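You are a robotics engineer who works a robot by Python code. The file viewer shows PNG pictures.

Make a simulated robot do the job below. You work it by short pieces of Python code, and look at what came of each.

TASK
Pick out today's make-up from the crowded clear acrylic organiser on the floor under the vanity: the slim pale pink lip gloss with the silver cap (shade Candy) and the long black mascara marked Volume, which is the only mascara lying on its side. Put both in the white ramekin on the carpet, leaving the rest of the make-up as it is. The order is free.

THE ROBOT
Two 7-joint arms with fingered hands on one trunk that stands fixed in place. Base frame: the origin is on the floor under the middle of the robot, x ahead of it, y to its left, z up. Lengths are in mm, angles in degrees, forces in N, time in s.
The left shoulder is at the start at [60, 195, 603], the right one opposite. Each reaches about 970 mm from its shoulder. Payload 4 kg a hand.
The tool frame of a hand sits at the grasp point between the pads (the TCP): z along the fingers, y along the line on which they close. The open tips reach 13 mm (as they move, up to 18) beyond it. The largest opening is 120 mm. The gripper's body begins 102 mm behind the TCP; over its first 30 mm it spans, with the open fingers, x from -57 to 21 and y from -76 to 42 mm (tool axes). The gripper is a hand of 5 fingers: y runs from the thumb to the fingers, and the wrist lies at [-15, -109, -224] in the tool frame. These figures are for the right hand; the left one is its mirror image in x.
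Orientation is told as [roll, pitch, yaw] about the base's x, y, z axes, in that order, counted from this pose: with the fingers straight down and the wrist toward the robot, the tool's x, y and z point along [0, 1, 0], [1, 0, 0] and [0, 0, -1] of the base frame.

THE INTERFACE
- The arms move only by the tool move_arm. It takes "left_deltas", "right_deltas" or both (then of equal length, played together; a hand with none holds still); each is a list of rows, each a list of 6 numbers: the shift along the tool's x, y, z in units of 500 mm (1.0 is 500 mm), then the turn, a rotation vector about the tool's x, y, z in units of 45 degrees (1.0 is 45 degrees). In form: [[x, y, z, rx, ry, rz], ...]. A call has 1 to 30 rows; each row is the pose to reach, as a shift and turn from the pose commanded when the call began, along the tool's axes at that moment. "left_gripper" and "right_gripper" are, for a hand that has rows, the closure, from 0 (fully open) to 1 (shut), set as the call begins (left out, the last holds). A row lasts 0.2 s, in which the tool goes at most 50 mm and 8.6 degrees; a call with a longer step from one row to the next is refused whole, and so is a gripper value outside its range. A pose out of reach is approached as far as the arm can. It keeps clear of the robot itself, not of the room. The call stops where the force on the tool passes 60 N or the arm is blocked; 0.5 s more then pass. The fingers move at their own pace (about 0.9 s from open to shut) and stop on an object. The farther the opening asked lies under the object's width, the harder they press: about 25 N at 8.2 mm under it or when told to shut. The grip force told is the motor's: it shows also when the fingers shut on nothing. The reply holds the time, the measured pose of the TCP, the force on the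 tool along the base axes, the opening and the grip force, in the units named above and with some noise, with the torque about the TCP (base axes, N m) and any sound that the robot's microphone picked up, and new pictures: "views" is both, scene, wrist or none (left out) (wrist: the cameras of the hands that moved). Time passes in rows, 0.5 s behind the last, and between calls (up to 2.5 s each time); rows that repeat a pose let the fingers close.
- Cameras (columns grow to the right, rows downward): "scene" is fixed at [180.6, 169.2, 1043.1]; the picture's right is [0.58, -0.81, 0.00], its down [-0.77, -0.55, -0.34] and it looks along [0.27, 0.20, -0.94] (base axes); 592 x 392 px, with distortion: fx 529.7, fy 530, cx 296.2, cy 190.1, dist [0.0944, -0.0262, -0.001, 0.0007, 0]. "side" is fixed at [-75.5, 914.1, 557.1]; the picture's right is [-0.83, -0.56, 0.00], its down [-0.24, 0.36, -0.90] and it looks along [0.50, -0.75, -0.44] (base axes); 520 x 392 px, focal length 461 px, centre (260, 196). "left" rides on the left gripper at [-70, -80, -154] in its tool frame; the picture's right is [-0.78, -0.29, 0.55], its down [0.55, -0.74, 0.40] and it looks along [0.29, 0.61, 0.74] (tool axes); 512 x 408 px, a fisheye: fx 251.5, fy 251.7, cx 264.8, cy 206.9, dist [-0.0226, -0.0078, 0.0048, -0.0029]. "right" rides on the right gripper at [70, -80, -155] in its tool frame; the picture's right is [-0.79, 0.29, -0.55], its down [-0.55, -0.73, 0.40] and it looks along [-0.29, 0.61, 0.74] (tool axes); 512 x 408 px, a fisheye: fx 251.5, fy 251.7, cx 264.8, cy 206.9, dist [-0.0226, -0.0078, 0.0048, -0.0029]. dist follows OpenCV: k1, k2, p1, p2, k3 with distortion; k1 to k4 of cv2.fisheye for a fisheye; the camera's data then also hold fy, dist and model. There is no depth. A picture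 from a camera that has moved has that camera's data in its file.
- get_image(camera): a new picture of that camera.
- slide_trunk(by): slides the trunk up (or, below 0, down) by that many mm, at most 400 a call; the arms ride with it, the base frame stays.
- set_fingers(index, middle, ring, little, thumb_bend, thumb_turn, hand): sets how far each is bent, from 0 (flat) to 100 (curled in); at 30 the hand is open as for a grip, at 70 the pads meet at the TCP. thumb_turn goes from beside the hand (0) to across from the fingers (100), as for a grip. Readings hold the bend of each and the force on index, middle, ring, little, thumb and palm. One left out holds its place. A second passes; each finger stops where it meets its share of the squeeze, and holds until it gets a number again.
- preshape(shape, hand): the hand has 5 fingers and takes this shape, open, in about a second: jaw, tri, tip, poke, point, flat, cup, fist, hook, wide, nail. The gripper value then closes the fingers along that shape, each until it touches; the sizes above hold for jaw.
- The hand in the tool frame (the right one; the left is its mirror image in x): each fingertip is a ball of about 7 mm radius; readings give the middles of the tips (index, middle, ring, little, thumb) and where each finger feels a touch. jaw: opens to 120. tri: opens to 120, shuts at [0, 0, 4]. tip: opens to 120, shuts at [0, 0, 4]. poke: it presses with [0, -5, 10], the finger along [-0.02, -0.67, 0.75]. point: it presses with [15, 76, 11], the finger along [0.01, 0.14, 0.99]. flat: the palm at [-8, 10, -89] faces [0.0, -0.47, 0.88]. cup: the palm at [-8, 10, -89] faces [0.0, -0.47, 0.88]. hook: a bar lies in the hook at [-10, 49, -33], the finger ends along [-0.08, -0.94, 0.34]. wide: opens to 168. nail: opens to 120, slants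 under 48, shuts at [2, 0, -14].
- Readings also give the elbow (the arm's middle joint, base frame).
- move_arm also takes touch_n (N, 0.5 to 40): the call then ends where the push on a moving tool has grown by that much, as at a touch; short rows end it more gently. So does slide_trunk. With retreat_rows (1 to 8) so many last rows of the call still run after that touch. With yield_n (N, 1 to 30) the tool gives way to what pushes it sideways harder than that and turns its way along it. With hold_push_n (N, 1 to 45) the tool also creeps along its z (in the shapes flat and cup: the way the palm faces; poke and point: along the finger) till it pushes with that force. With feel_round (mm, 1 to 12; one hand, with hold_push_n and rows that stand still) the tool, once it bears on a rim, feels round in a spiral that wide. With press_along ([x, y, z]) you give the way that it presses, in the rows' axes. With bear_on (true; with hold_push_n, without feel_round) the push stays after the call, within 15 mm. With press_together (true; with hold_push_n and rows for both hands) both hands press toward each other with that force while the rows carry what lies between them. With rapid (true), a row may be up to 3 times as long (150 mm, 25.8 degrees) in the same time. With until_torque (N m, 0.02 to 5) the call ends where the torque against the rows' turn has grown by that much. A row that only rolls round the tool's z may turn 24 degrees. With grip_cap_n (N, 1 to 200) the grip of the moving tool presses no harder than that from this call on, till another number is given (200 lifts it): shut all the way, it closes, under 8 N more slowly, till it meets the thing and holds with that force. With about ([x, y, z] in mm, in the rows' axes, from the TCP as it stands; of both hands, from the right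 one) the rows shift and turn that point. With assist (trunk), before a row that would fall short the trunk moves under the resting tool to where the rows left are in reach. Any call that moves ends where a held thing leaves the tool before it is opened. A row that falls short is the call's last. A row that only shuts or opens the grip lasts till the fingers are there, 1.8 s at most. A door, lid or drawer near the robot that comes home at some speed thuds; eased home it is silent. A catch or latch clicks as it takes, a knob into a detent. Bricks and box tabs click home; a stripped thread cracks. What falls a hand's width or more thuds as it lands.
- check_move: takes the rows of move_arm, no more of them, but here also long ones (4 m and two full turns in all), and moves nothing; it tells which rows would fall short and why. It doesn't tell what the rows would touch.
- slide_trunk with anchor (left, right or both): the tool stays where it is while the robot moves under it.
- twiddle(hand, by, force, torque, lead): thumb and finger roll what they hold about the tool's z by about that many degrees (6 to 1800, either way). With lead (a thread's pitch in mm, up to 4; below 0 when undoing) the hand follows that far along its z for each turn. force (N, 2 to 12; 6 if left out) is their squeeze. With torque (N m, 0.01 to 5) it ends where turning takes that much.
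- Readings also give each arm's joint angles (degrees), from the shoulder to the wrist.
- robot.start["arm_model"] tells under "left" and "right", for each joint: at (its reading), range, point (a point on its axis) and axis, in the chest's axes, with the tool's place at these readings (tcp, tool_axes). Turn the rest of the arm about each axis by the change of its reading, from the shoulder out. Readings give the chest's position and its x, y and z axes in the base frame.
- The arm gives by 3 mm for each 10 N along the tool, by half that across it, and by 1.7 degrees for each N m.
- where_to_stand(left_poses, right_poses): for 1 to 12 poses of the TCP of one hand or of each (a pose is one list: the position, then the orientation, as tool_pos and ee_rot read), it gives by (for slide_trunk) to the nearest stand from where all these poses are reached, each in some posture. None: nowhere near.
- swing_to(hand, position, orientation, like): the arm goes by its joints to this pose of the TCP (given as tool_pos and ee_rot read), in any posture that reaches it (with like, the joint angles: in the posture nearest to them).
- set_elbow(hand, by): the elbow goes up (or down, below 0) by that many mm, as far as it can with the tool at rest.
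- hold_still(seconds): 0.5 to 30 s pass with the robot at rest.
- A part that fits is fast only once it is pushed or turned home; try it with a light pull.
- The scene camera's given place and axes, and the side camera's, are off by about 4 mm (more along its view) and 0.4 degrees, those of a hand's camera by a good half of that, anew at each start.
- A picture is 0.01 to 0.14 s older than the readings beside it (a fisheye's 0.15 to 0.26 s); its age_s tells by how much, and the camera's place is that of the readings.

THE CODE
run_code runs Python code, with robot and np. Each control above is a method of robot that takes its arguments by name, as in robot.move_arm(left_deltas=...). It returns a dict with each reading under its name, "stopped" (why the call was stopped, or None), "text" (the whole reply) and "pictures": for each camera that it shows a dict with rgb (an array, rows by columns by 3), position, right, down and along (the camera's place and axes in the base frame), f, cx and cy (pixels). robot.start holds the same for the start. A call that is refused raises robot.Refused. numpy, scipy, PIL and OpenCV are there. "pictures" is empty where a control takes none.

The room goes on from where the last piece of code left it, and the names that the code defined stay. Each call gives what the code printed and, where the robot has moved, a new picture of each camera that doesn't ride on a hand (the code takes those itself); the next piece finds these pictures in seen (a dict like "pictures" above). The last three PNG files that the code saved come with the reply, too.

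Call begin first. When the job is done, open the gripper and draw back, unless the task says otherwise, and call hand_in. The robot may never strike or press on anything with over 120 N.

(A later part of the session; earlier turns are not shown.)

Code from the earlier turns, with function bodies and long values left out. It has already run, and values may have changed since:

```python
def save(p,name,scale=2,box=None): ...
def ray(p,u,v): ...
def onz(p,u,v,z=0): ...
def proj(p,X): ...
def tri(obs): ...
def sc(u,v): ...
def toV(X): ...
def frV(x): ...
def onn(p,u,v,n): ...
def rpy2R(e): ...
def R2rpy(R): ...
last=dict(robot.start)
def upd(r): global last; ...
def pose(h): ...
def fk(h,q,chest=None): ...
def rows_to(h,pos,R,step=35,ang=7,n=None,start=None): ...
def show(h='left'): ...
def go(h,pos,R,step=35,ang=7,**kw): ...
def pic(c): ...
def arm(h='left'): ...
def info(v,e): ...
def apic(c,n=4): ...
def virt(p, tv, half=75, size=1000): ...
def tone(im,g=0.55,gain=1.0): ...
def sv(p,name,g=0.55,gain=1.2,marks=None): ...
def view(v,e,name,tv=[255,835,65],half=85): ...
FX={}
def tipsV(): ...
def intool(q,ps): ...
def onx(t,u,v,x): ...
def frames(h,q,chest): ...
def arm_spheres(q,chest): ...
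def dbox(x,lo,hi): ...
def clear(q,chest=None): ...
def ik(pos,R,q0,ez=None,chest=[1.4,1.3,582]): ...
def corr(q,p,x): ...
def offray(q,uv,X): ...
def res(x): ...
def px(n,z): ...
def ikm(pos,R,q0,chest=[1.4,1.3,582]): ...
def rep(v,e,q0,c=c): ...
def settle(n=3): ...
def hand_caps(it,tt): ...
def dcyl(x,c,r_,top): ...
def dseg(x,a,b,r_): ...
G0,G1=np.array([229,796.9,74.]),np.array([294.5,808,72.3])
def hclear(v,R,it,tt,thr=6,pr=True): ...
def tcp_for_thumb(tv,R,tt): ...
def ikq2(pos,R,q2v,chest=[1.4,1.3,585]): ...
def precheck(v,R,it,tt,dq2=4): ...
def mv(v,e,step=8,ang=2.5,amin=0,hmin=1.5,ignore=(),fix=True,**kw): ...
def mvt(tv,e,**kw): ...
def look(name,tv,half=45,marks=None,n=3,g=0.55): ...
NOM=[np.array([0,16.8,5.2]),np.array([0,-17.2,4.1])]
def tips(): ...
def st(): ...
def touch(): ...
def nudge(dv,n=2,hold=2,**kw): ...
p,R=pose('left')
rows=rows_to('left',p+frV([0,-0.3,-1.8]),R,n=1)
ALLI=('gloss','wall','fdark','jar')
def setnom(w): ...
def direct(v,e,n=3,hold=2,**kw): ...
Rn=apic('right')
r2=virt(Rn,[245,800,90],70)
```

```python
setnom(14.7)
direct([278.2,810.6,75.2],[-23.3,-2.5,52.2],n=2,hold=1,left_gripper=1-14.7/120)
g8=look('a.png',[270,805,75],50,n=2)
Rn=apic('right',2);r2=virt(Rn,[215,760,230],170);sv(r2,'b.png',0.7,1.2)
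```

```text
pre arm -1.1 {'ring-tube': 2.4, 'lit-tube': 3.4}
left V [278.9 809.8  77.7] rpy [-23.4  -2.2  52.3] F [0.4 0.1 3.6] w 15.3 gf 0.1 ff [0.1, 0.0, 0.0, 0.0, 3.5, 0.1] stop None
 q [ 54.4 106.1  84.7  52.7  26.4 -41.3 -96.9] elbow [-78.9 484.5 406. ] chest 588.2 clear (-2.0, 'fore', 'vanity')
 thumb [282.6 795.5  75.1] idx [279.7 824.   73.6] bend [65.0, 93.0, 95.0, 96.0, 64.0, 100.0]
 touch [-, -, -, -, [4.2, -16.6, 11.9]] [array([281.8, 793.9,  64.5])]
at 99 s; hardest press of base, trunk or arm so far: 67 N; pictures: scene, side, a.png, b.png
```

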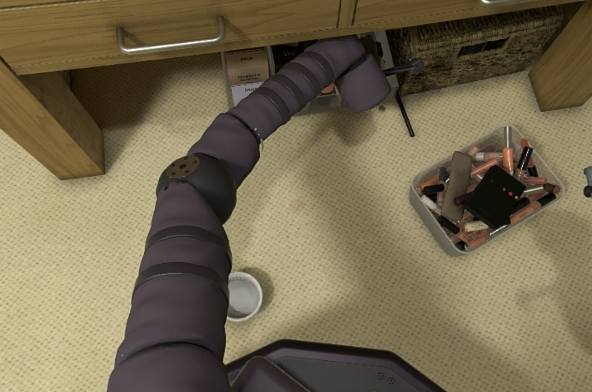

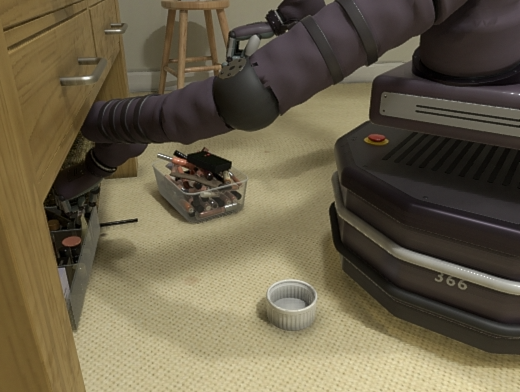

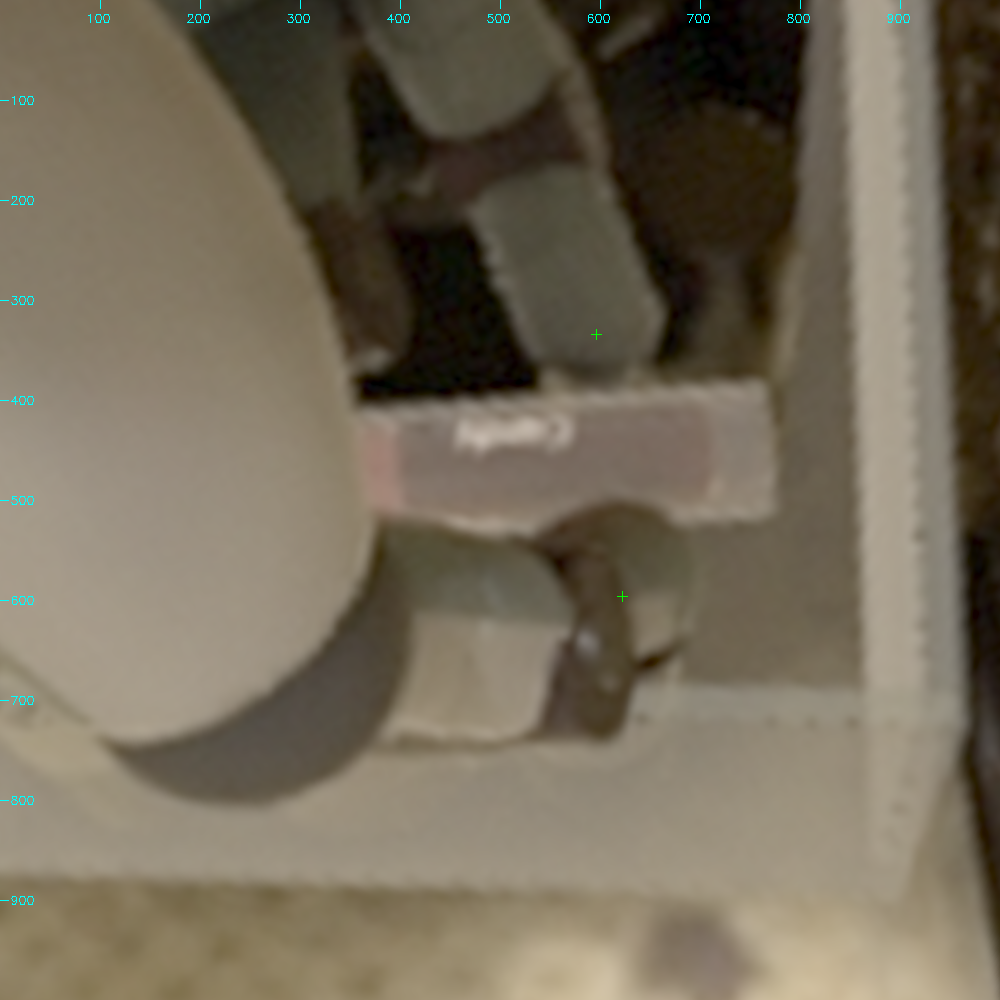

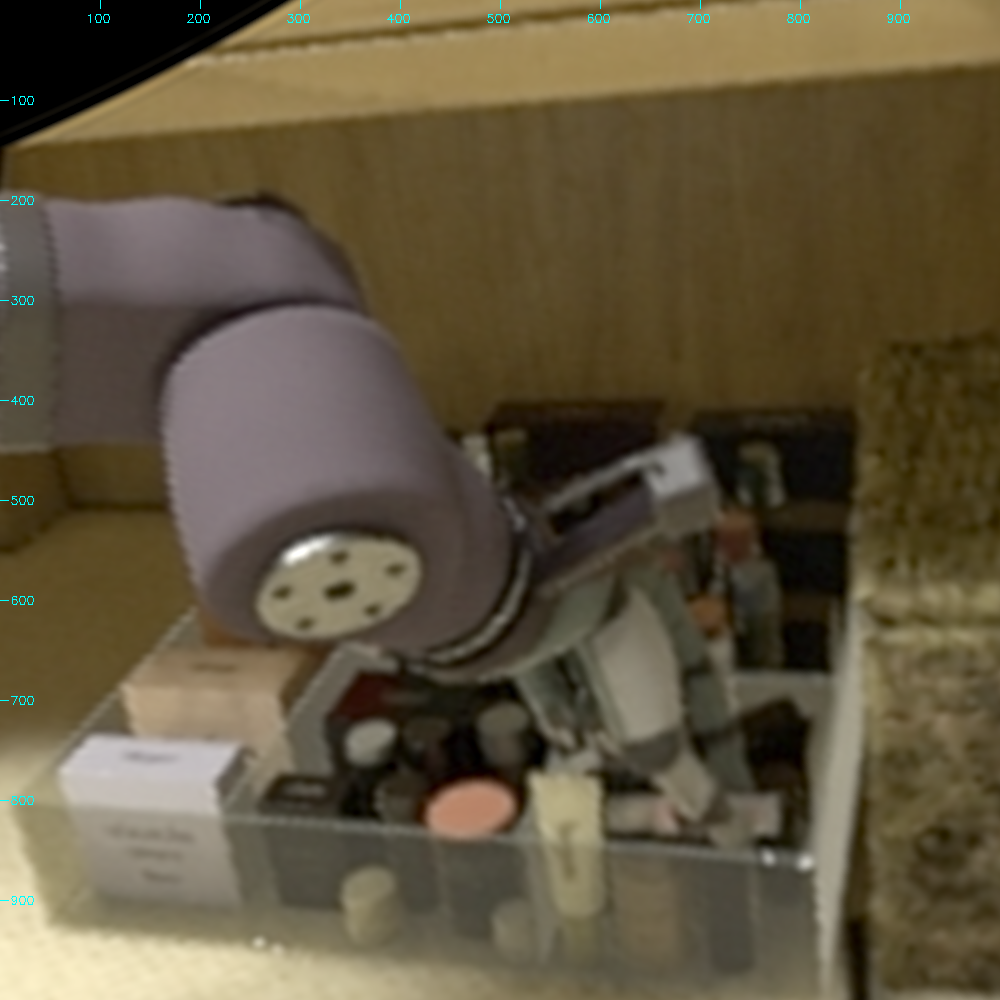

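```python
nudge([0,0,1.8],n=1,hold=1)
upd(robot.set_elbow(hand='left',by=-40));show();st();touch()
R=rpy2R([-23,1.5,52.2]);v=tcp_for_thumb([285.3,796.3,74],R,tips()[1]);print(v)
direct(v,[-23,1.5,52.2],n=2,hold=1)
g9=look('a.png',[270,805,75],50,n=2)
Rn=apic('right',2);r2=virt(Rn,[215,760,230],170);sv(r2,'b.png',0.7,1.2)
Dn=apic('side',2);d2=virt(Dn,[150,713,350],110);sv(d2,'c.png',0.7,1.2)
```

```text
left V [279.4 809.4  77.9] rpy [-23.4  -2.2  52.3] F [ 0.6 -0.4  3.8] w 15.2 gf 0.0 ff [0.0, 0.0, 0.0, 0.1, 3.6, 0.0] stop None
 thumb [283.4 794.3  74. ] idx [280.1 823.6  73.8]
 touch [-, -, -, -, [5.5, -16.6, 12.2]] [array([281.2, 793.5,  63.9])]
left V [279.6 809.8  78.2] rpy [-23.4  -2.1  52.2] F [-0.2  0.2  2.7] w 13.9 gf 0.0 ff [0.0, 0.1, 0.1, 0.0, 2.8, 0.0] stop None
 q [  55.9  114.    99.3   54.3   18.8  -44.1 -107.3] elbow [-75.6 461.7 373.4] chest 587.5 clear (10.0, 'fore', 'vanity')
 touch [-, -, -, -, [5.8, -15.8, 13.6]] [array([281.6, 794.7,  62.8])]
[281.9 811.   77.3]
pre arm -1.7 {'ring-tube': 5.7}
left V [280.9 810.9  77.1] rpy [-22.9   1.5  52. ] F [-0.4 -1.4  1.9] w 14.6 gf 0.1 ff [0.1, 0.0, 0.0, 0.0, 2.0, 0.0] stop None
 q [  53.5  111.8   98.5   49.2   26.1  -43.9 -110.5] elbow [-64.  470.2 385.1] chest 587.2 clear (2.7, 'fore', 'vanity')
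 thumb [283.8 795.3  73.8] idx [281.7 824.8  72.1] bend [65.0, 93.0, 95.0, 96.0, 65.0, 100.0]
 touch [-, -, -, -, [5.3, -17.4, 11.7]] [array([282.7, 793.3,  64.7])]
at 101 s; hardest press of base, trunk or arm so far: 67 N; pictures: scene, side, a.png, b.png, c.png
```

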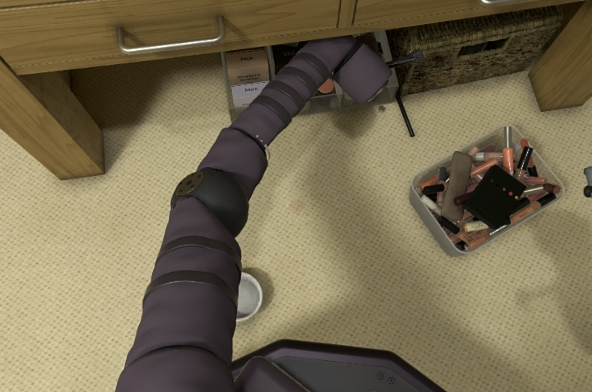

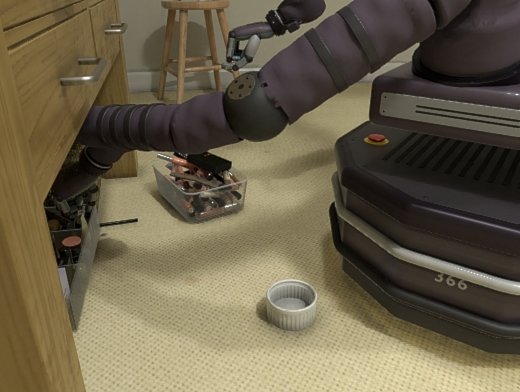

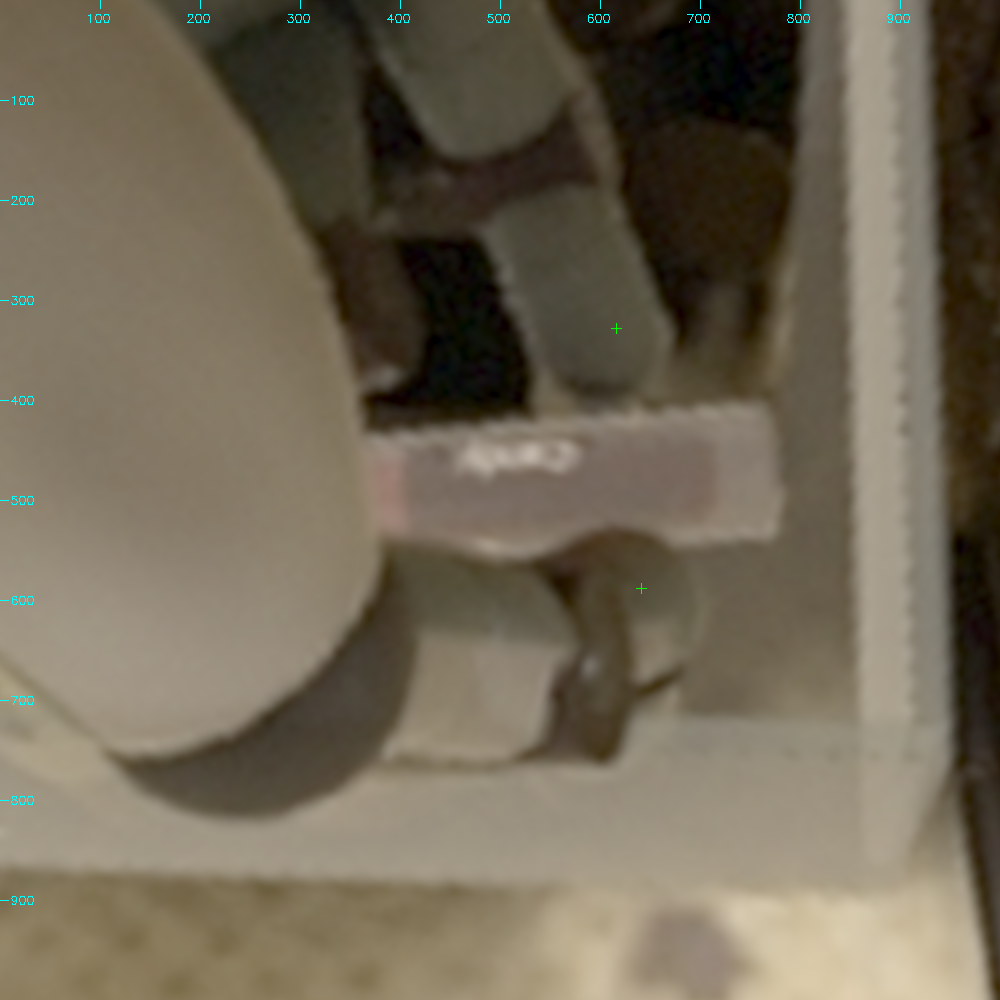

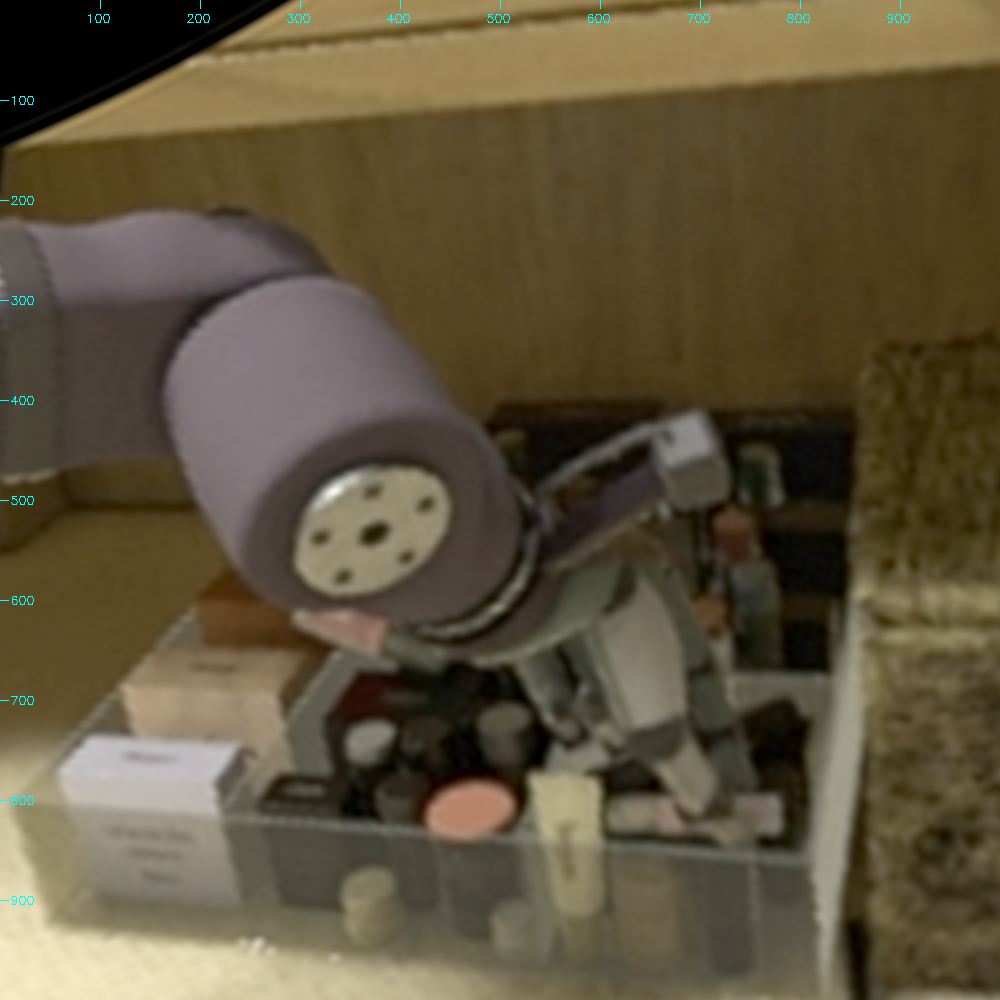

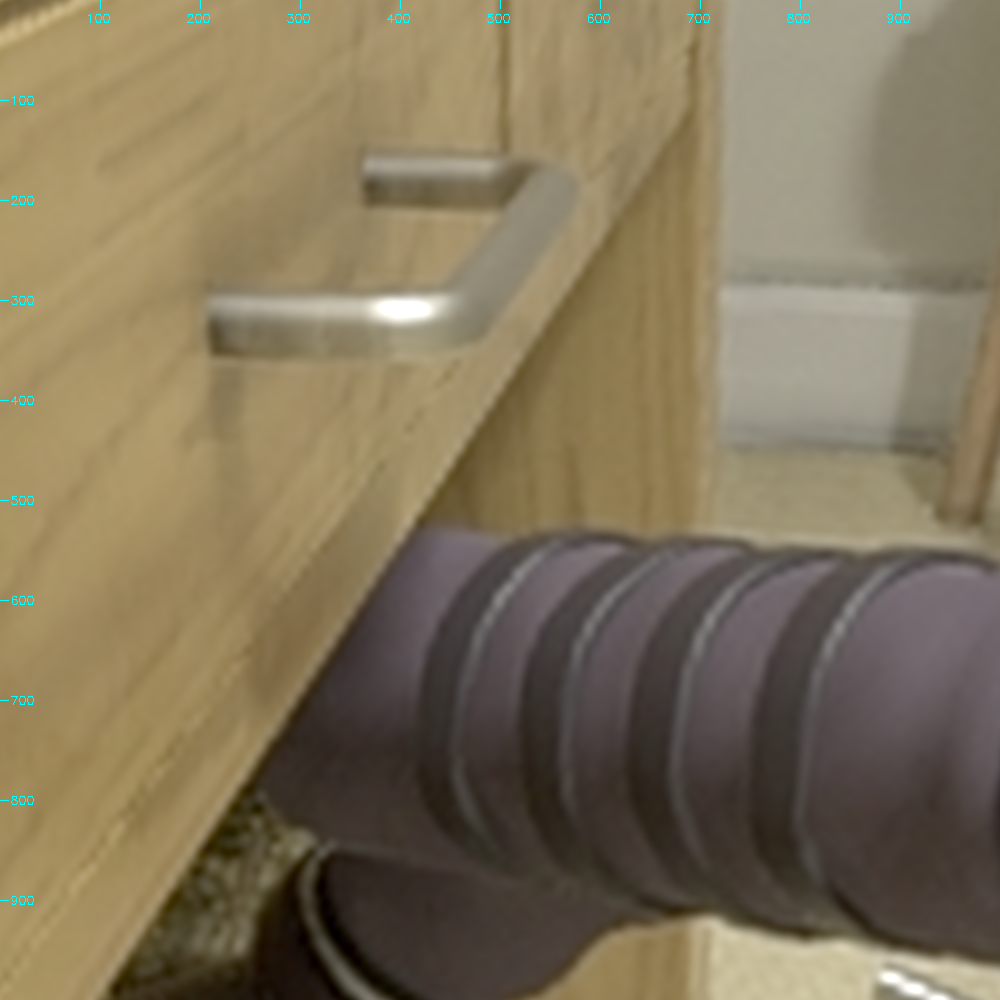

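```python
nudge([0,0,2.0],n=1,hold=0)
nudge([3.0,0.8,0],n=1,hold=0)
nudge([0,0,-3.5],n=2,hold=1);st()
g10=look('a.png',[270,805,75],50,n=2)
```

```text
left V [280.3 812.   78. ] rpy [-22.8   1.4  52.2] F [ 0.   0.1 -0.5] w 14.6 gf 0.1 ff [0.0, 0.0, 0.0, 0.1, 0.0, 0.0] stop None
 thumb [283.3 796.4  74.7] idx [281.1 825.9  73. ]
 no touch
left V [282.8 811.8  77.7] rpy [-22.9   1.4  52.1] F [ 0.5 -0.5 -0.3] w 13.9 gf 0.0 ff [0.1, 0.0, 0.0, 0.0, 0.0, 0.1] stop None
 thumb [286.3 796.9  74.8] idx [283.7 825.6  72.7]
 no touch
left V [283.9 812.3  75.2] rpy [-22.9   1.4  52.2] F [ 0.5 -0.7 -0.4] w 13.9 gf 0.0 ff [0.0, 0.1, 0.0, 0.1, 0.1, 0.0] stop None
 thumb [287.4 797.4  72.3] idx [284.7 826.1  70.2]
 no touch
 q [  52.1  107.7   90.1   47.1   31.3  -41.6 -105.6] elbow [-63.1 483.3 404.1] chest 587.0 clear (-2.9, 'fore', 'vanity')
at 103 s; hardest press of base, trunk or arm so far: 67 N; pictures: scene, side, a.png
```

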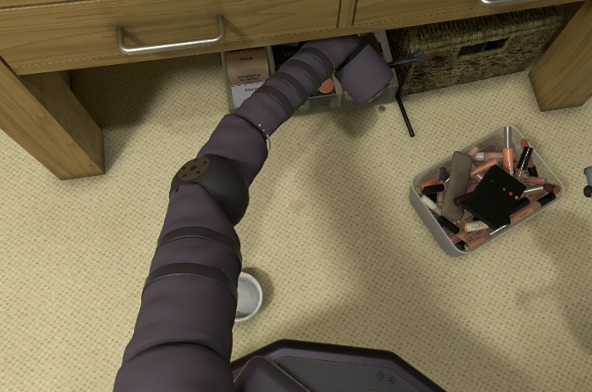

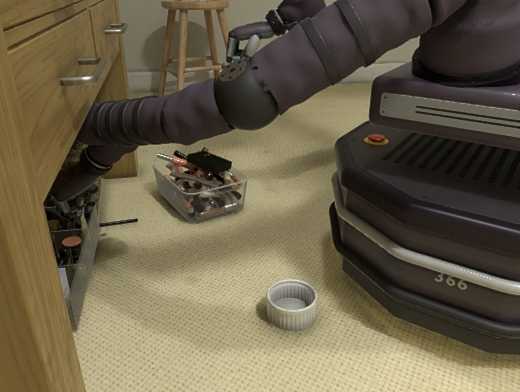

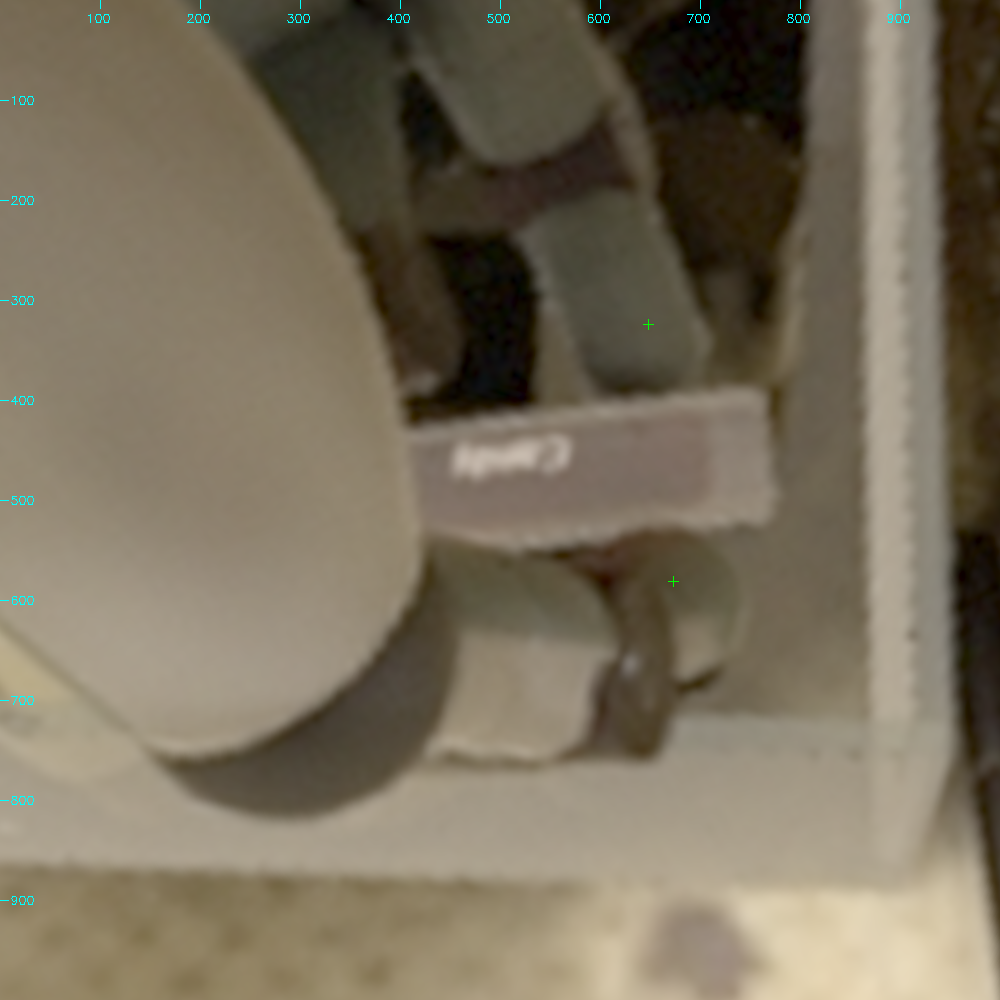

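```python
upd(robot.set_elbow(hand='left',by=-45));show();st()
nudge([0,-0.3,-1.3],n=1,hold=1)
upd(robot.move_arm(left_deltas=[[0]*6]*6,left_gripper=1.0,grip_cap_n=7));show();touch();st();print(last['left_fingertips'])
g11=look('a.png',[270,805,75],50,n=2)
```

```text
left V [284.3 812.2  74.9] rpy [-22.9   1.3  52.2] F [ 0.1 -0.3 -0.1] w 13.9 gf 0.1 ff [0.0, 0.0, 0.0, 0.0, 0.2, 0.1] stop None
 q [  52.7  116.1  107.6   49.1   20.7  -45.1 -115.7] elbow [-58.2 457.9 371.4] chest 587.1 clear (11.4, 'fore', 'vanity')
left V [284.  811.6  73.9] rpy [-23.    1.3  52.2] F [ 0.8 -0.7  1.5] w 14.0 gf 0.0 ff [0.0, 0.0, 0.0, 0.1, 1.6, 0.1] stop None
 thumb [287.5 796.8  71. ] idx [284.8 825.5  68.9]
 touch [-, -, -, -, [3.2, -14.9, 9.8]] [array([286.7, 796.7,  64. ])]
left V [283.8 811.5  73.6] rpy [-23.    1.3  52.2] F [0.1 0.4 2.4] w 10.7 gf 3.2 ff [2.7, 0.0, 0.0, 0.0, 4.8, 0.1] stop None
 touch [[0.4, 5.4, 5.1], -, -, -, [1.0, -10.5, 7.3]] [array([284.7, 817. ,  68.6]), array([287. , 801.2,  66.7])]
 q [  52.6  116.1  107.5   48.8   20.8  -44.8 -115.7] elbow [-57.9 460.5 373.1] chest 587.1 clear (12.6, 'fore', 'vanity')
[[0.1, 10.9, 4.6], [8.4, -5.6, -64.1], [24.2, -7.5, -73.3], [37.2, -9.9, -80.1], [-1.4, -13.0, 2.3]]
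at 107 s; hardest press of base, trunk or arm so far: 67 N; pictures: scene, side, a.png
```

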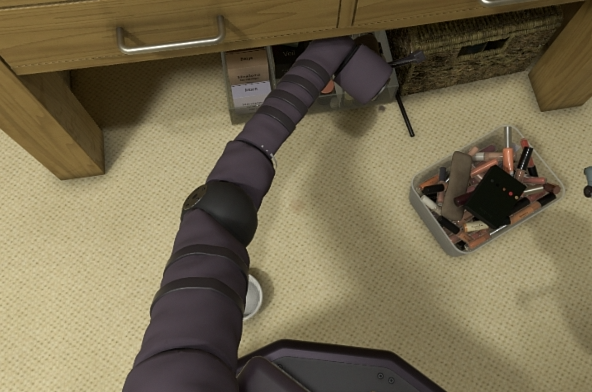

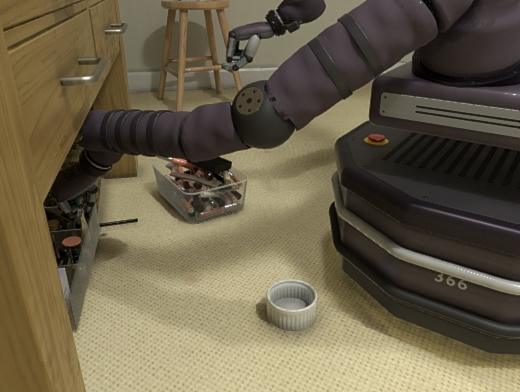

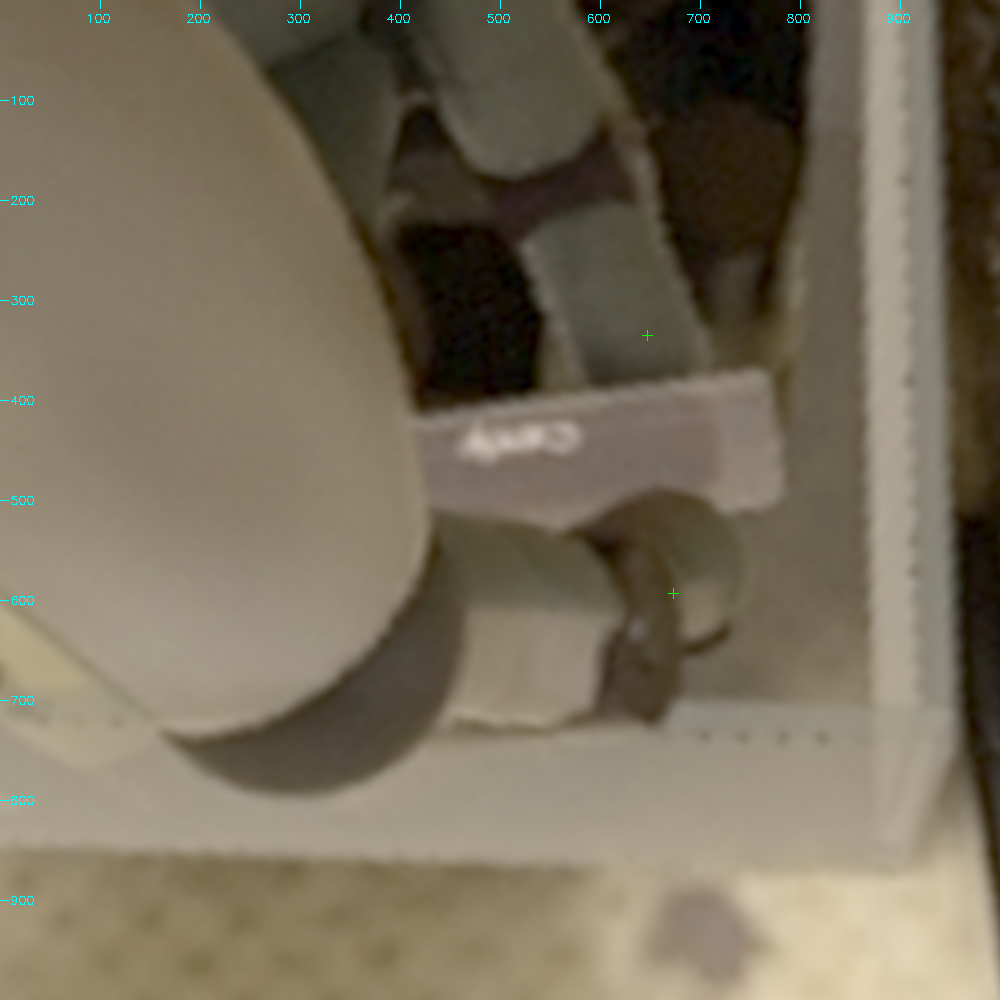

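```python
nudge([0,0,4.5],n=3,hold=2);st();print(last['left_fingertips'])
g12=look('a.png',[270,805,75],50,n=2)
Rn=apic('right',3);r2=virt(Rn,[245,800,90],70);sv(r2,'b.png',0.7,1.2)
```

```text
left V [282.5 812.5  77.5] rpy [-22.9   1.3  52.3] F [-0.1  0.3 -0.4] w 10.6 gf 3.4 ff [2.9, 0.0, 0.1, 0.0, 2.8, 0.1] stop None
 thumb [284.9 799.5  74.6] idx [282.8 823.5  73. ]
 touch [[0.0, 6.0, 4.8], -, -, -, [0.2, -6.8, 4.2]] [array([283.6, 818.6,  72.9]), array([284.8, 805.9,  73.7])]
 q [  53.1  112.6  100.5   49.    24.9  -44.3 -111.6] elbow [-61.4 468.1 383.9] chest 585.6 clear (3.4, 'fore', 'vanity')
[[0.1, 10.9, 4.6], [8.4, -5.6, -64.1], [24.2, -7.5, -73.3], [37.2, -9.9, -80.1], [0.6, -13.2, 3.2]]
at 108 s; hardest press of base, trunk or arm so far: 67 N; pictures: scene, side, a.png, b.png
```

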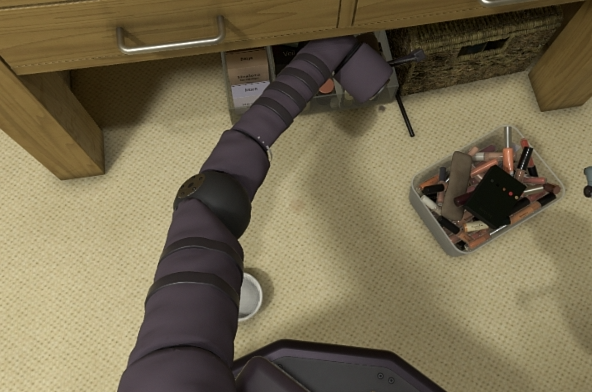

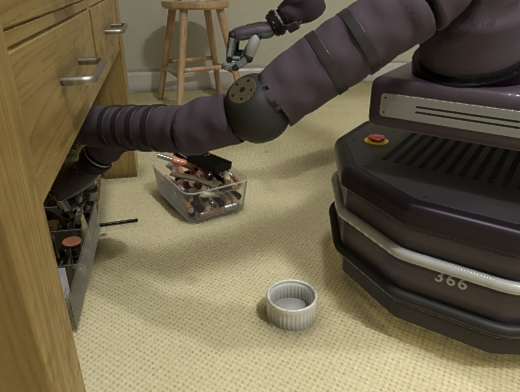

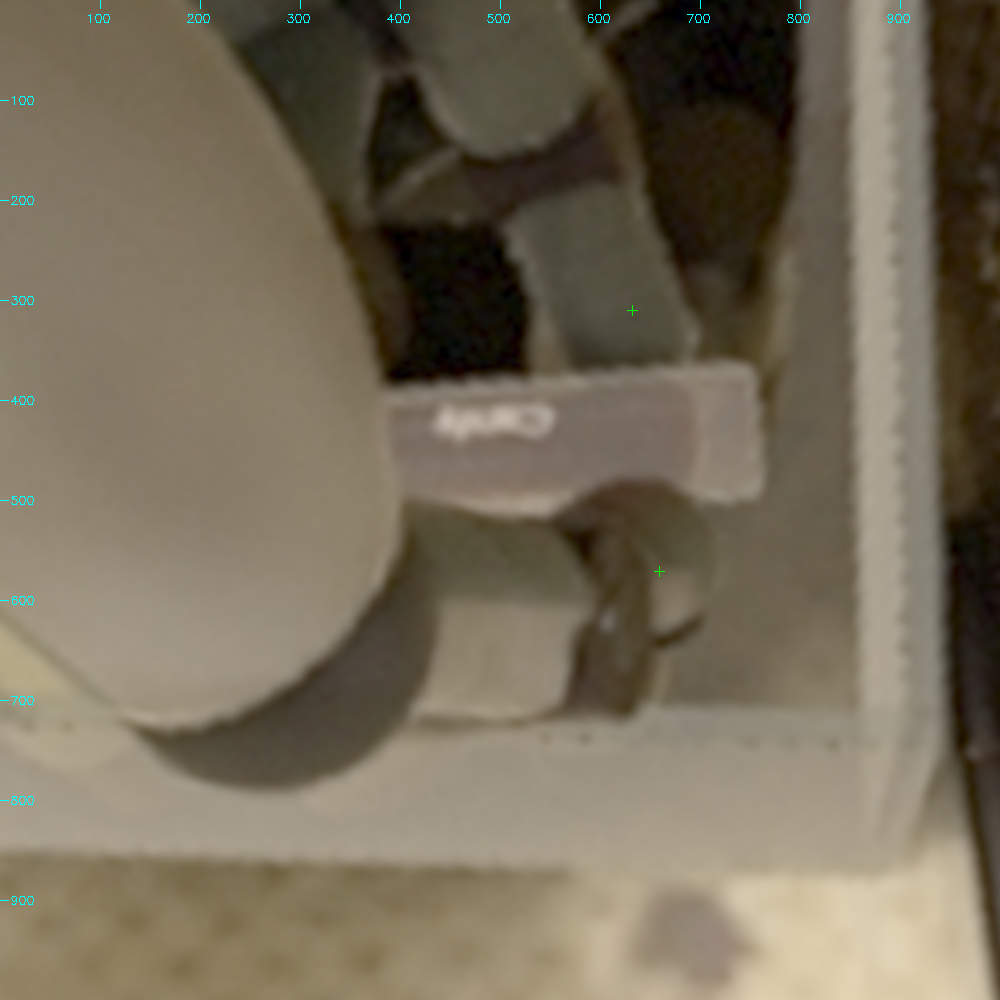

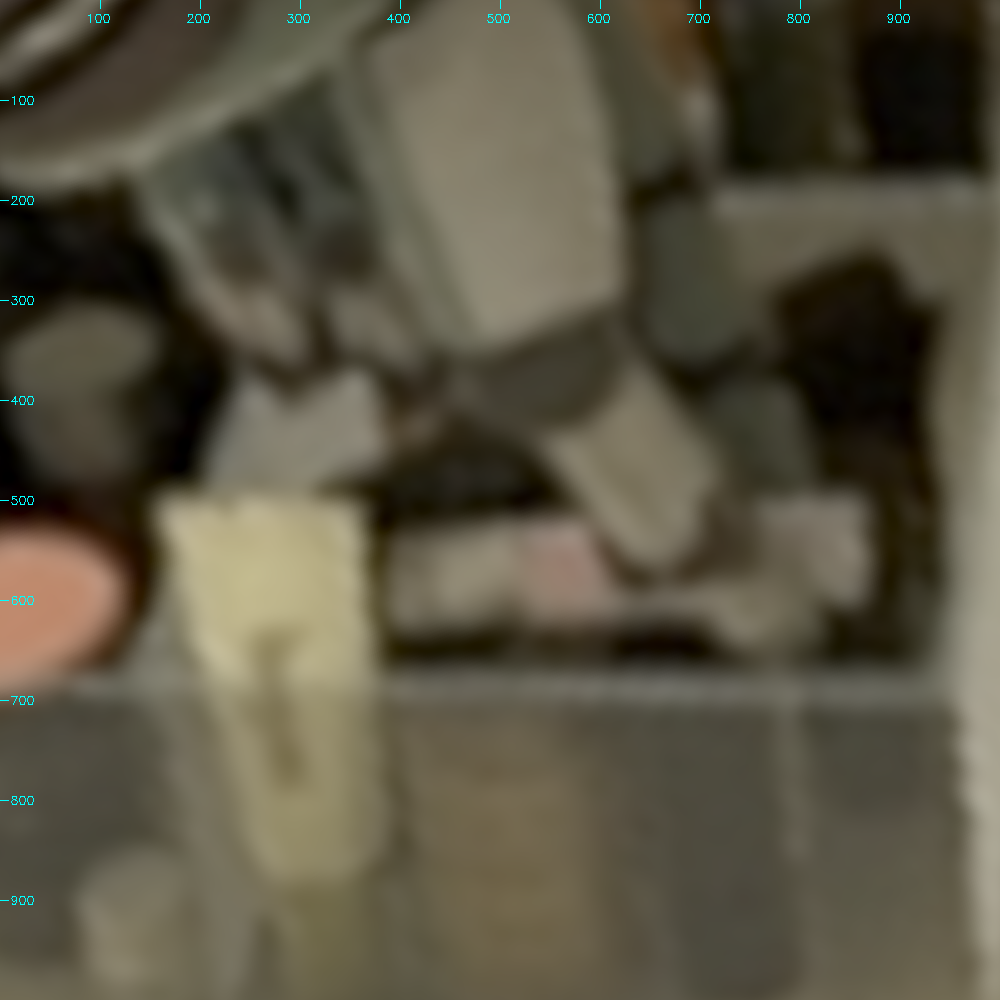

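```python
setnom(10)
upd(robot.set_elbow(hand='left',by=-20))
direct([285,809,84],[-23,-5,52.2],n=5,hold=1,left_gripper=1.0,grip_cap_n=7)
direct([291,805,95],[-23,-14,52.2],n=6,hold=1)
g13=look('a.png',[275,805,85],50,n=2)
Rn=apic('right',3);r2=virt(Rn,[245,800,90],70);sv(r2,'b.png',0.7,1.2)
```

```text
pre arm -2.5 {}
left V [284.6 809.3  84.2] rpy [-23.1  -5.2  52.5] F [-0.7  0.1  0.3] w 8.4 gf 3.0 ff [2.8, 0.0, 0.0, 0.1, 2.7, 0.0] stop None
 q [  56.1  114.4   98.5   57.3   13.7  -45.7 -103.5] elbow [-78.6 457.2 373.5] chest 586.9 clear (7.2, 'fore', 'vanity')
 thumb [287.5 796.8  78.9] idx [284.8 820.7  80.9] bend [67.0, 97.0, 99.0, 100.0, 67.0, 100.0]
 touch [[0.1, 5.9, 5.4], -, -, -, [-1.2, -6.6, 4.0]] [array([285.8, 815.8,  79.7]), array([288.1, 803.4,  80.4])]
pre arm 2.9 {}
left V [291.2 805.3  95.4] rpy [-22.9 -14.2  52.1] F [ 0.3  0.4 -0.6] w 7.7 gf 3.5 ff [2.4, 0.0, 0.0, 0.1, 2.5, 0.0] stop None
 q [ 56.7 109.   84.7  64.5   4.2 -48.1 -84.9] elbow [-91.  471.7 385.5] chest 586.6 clear (14.6, 'fore', 'vanity')
 thumb [295.3 794.3  89.3] idx [291.3 817.5  93.7] bend [66.0, 97.0, 99.0, 100.0, 67.0, 100.0]
 touch [[-0.7, 5.9, 5.5], -, -, -, [-0.9, -6.2, 4.1]] [array([293.1, 812.4,  92.2]), array([294.2, 800.4,  90.6])]
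at 112 s; hardest press of base, trunk or arm so far: 67 N; pictures: scene, side, a.png, b.png
```

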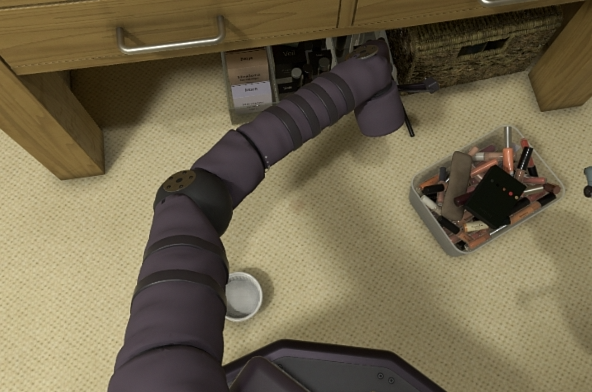

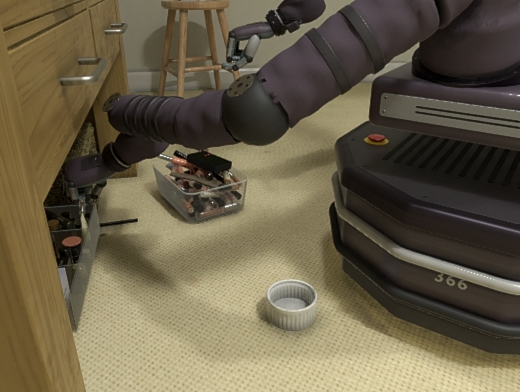

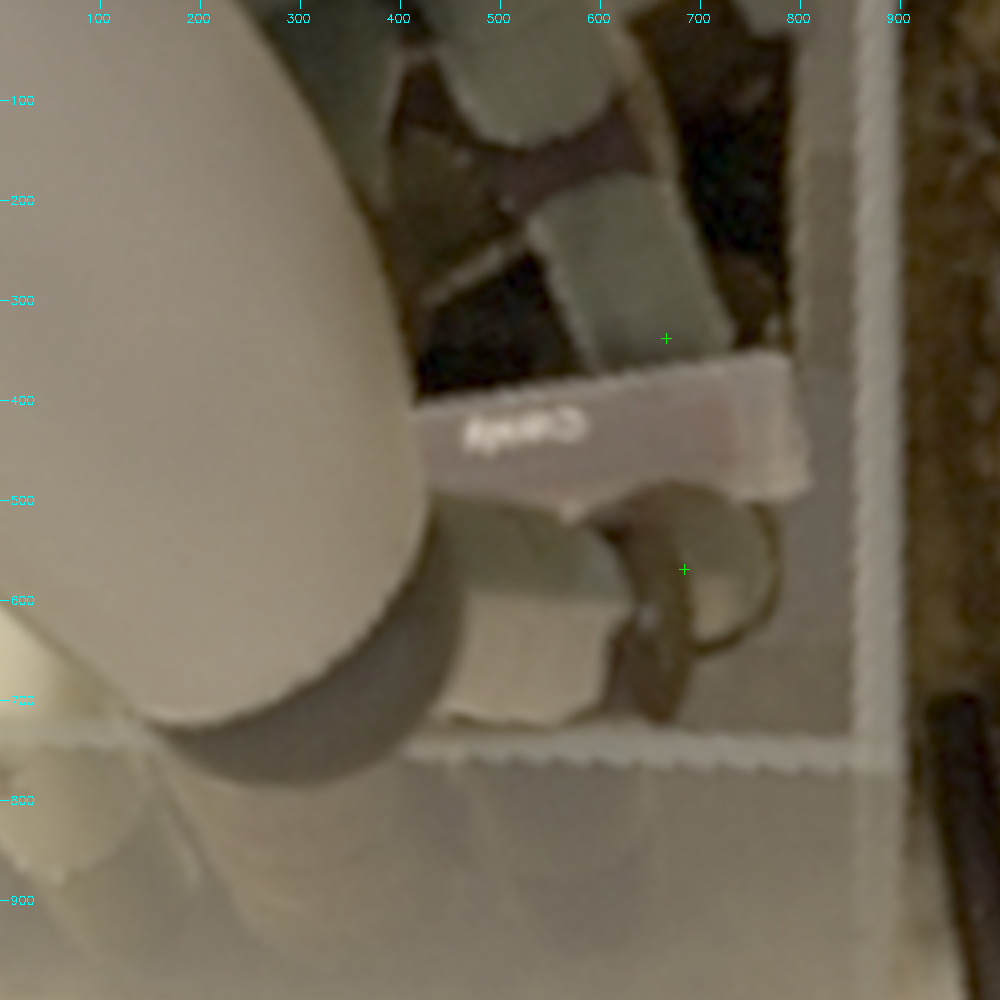

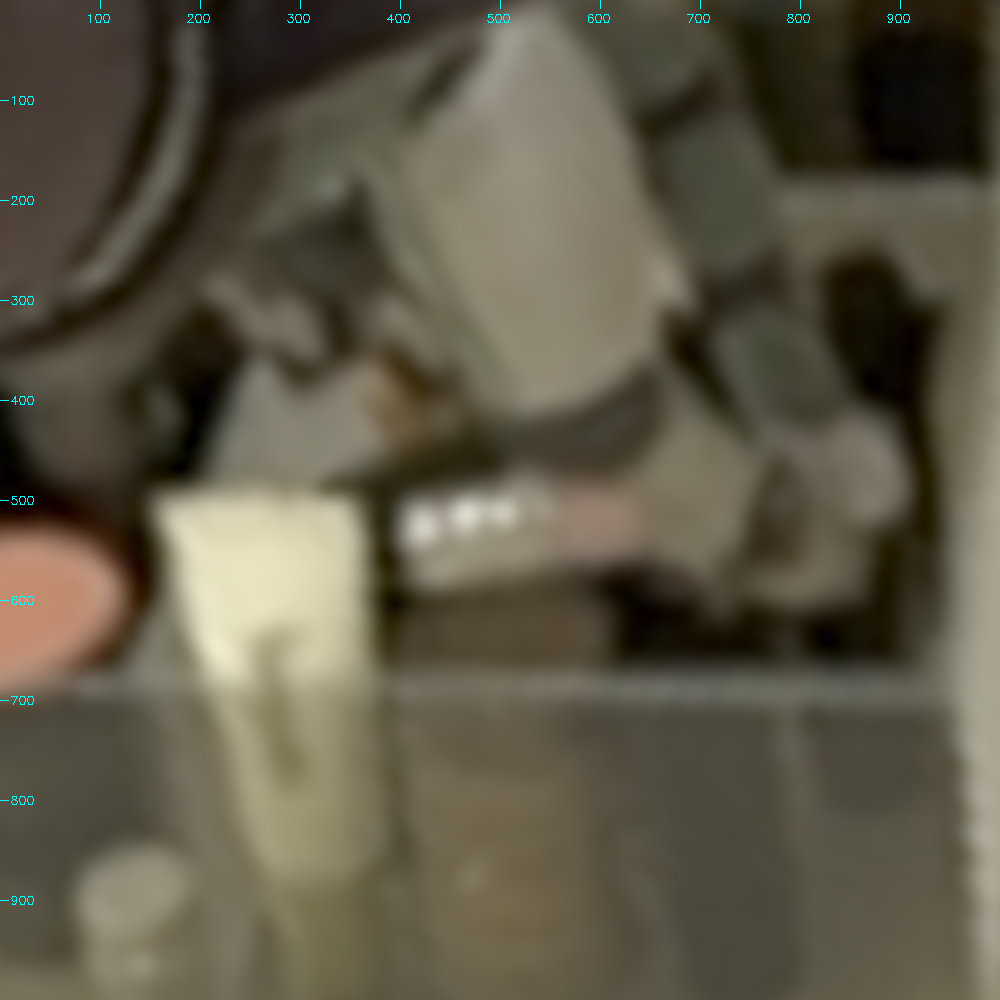

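```python
direct([294,796,110],[-20,-21,52],n=5,hold=0)
direct([294,740,116],[-18,-21,52],n=6,hold=0)
go('left',frV([200,640,150]),rpy2R([-15,-15,40]),step=18,ang=4);st();touch()
p,R=pose('left')
Rn=apic('right',2);r2=virt(Rn,toV(p),70);sv(r2,'b.png',0.7,1.2)
g14=look('a.png',toV(p),60,n=2)
```

```text
pre arm 15.8 {}
left V [294.2 795.1 108.8] rpy [-19.9 -20.5  52.1] F [-0.8  0.5  0.5] w 7.7 gf 3.2 ff [2.6, 0.0, 0.1, 0.1, 2.5, 0.0] stop None
 q [ 54.6 104.4  75.4  69.6  -0.5 -56.2 -74.8] elbow [-80.4 484.7 407. ] chest 586.5 clear (33.9, 'disc', 'vanity')
 thumb [298.  784.9 101.3] idx [294.  807.5 108.4] bend [66.0, 97.0, 99.0, 100.0, 67.0, 100.0]
 touch [[0.4, 6.0, 4.7], -, -, -, [-1.3, -6.2, 3.5]] [array([294.5, 802.4, 106.6]), array([297.1, 790.6, 104. ])]
pre arm 40.8 {}
left V [293.9 741.2 115.8] rpy [-18.1 -21.2  51.8] F [-0.6 -0.2 -0.1] w 7.7 gf 3.4 ff [2.4, 0.0, 0.0, 0.0, 2.5, 0.0] stop None
 q [ 56.1 102.1  69.2  81.2  -0.3 -66.9 -70.2] elbow [-94.1 491.9 414.8] chest 587.4 clear (70.0, 'flange', 'tub')
 thumb [297.6 731.1 108.1] idx [293.6 753.6 115.5] bend [66.0, 97.0, 99.0, 100.0, 67.0, 100.0]
 touch [[0.3, 6.3, 5.2], -, -, -, [-1.2, -5.7, 4.0]] [array([294.3, 749. , 113.4]), array([296.7, 737.4, 110.5])]
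left V [200.5 638.  150.9] rpy [-14.8 -15.   39.8] F [-0.2 -1.1  0.2] w 9.2 gf 3.3 ff [2.8, 0.1, 0.1, 0.1, 2.8, 0.1] stop None
 q [ 74.3  89.4  64.  112.5   9.5 -67.8 -75.3] elbow [-220.5  484.4  462.2] chest 587.1 clear (94.3, 'fore', 'h1')
 touch [[-0.2, 7.0, 4.8], -, -, -, [-1.3, -6.4, 4.2]] [array([202.7, 645.7, 148.3]), array([202.4, 632.5, 145.6])]
at 117 s; hardest press of base, trunk or arm so far: 67 N; pictures: scene, side, b.png, a.png
```

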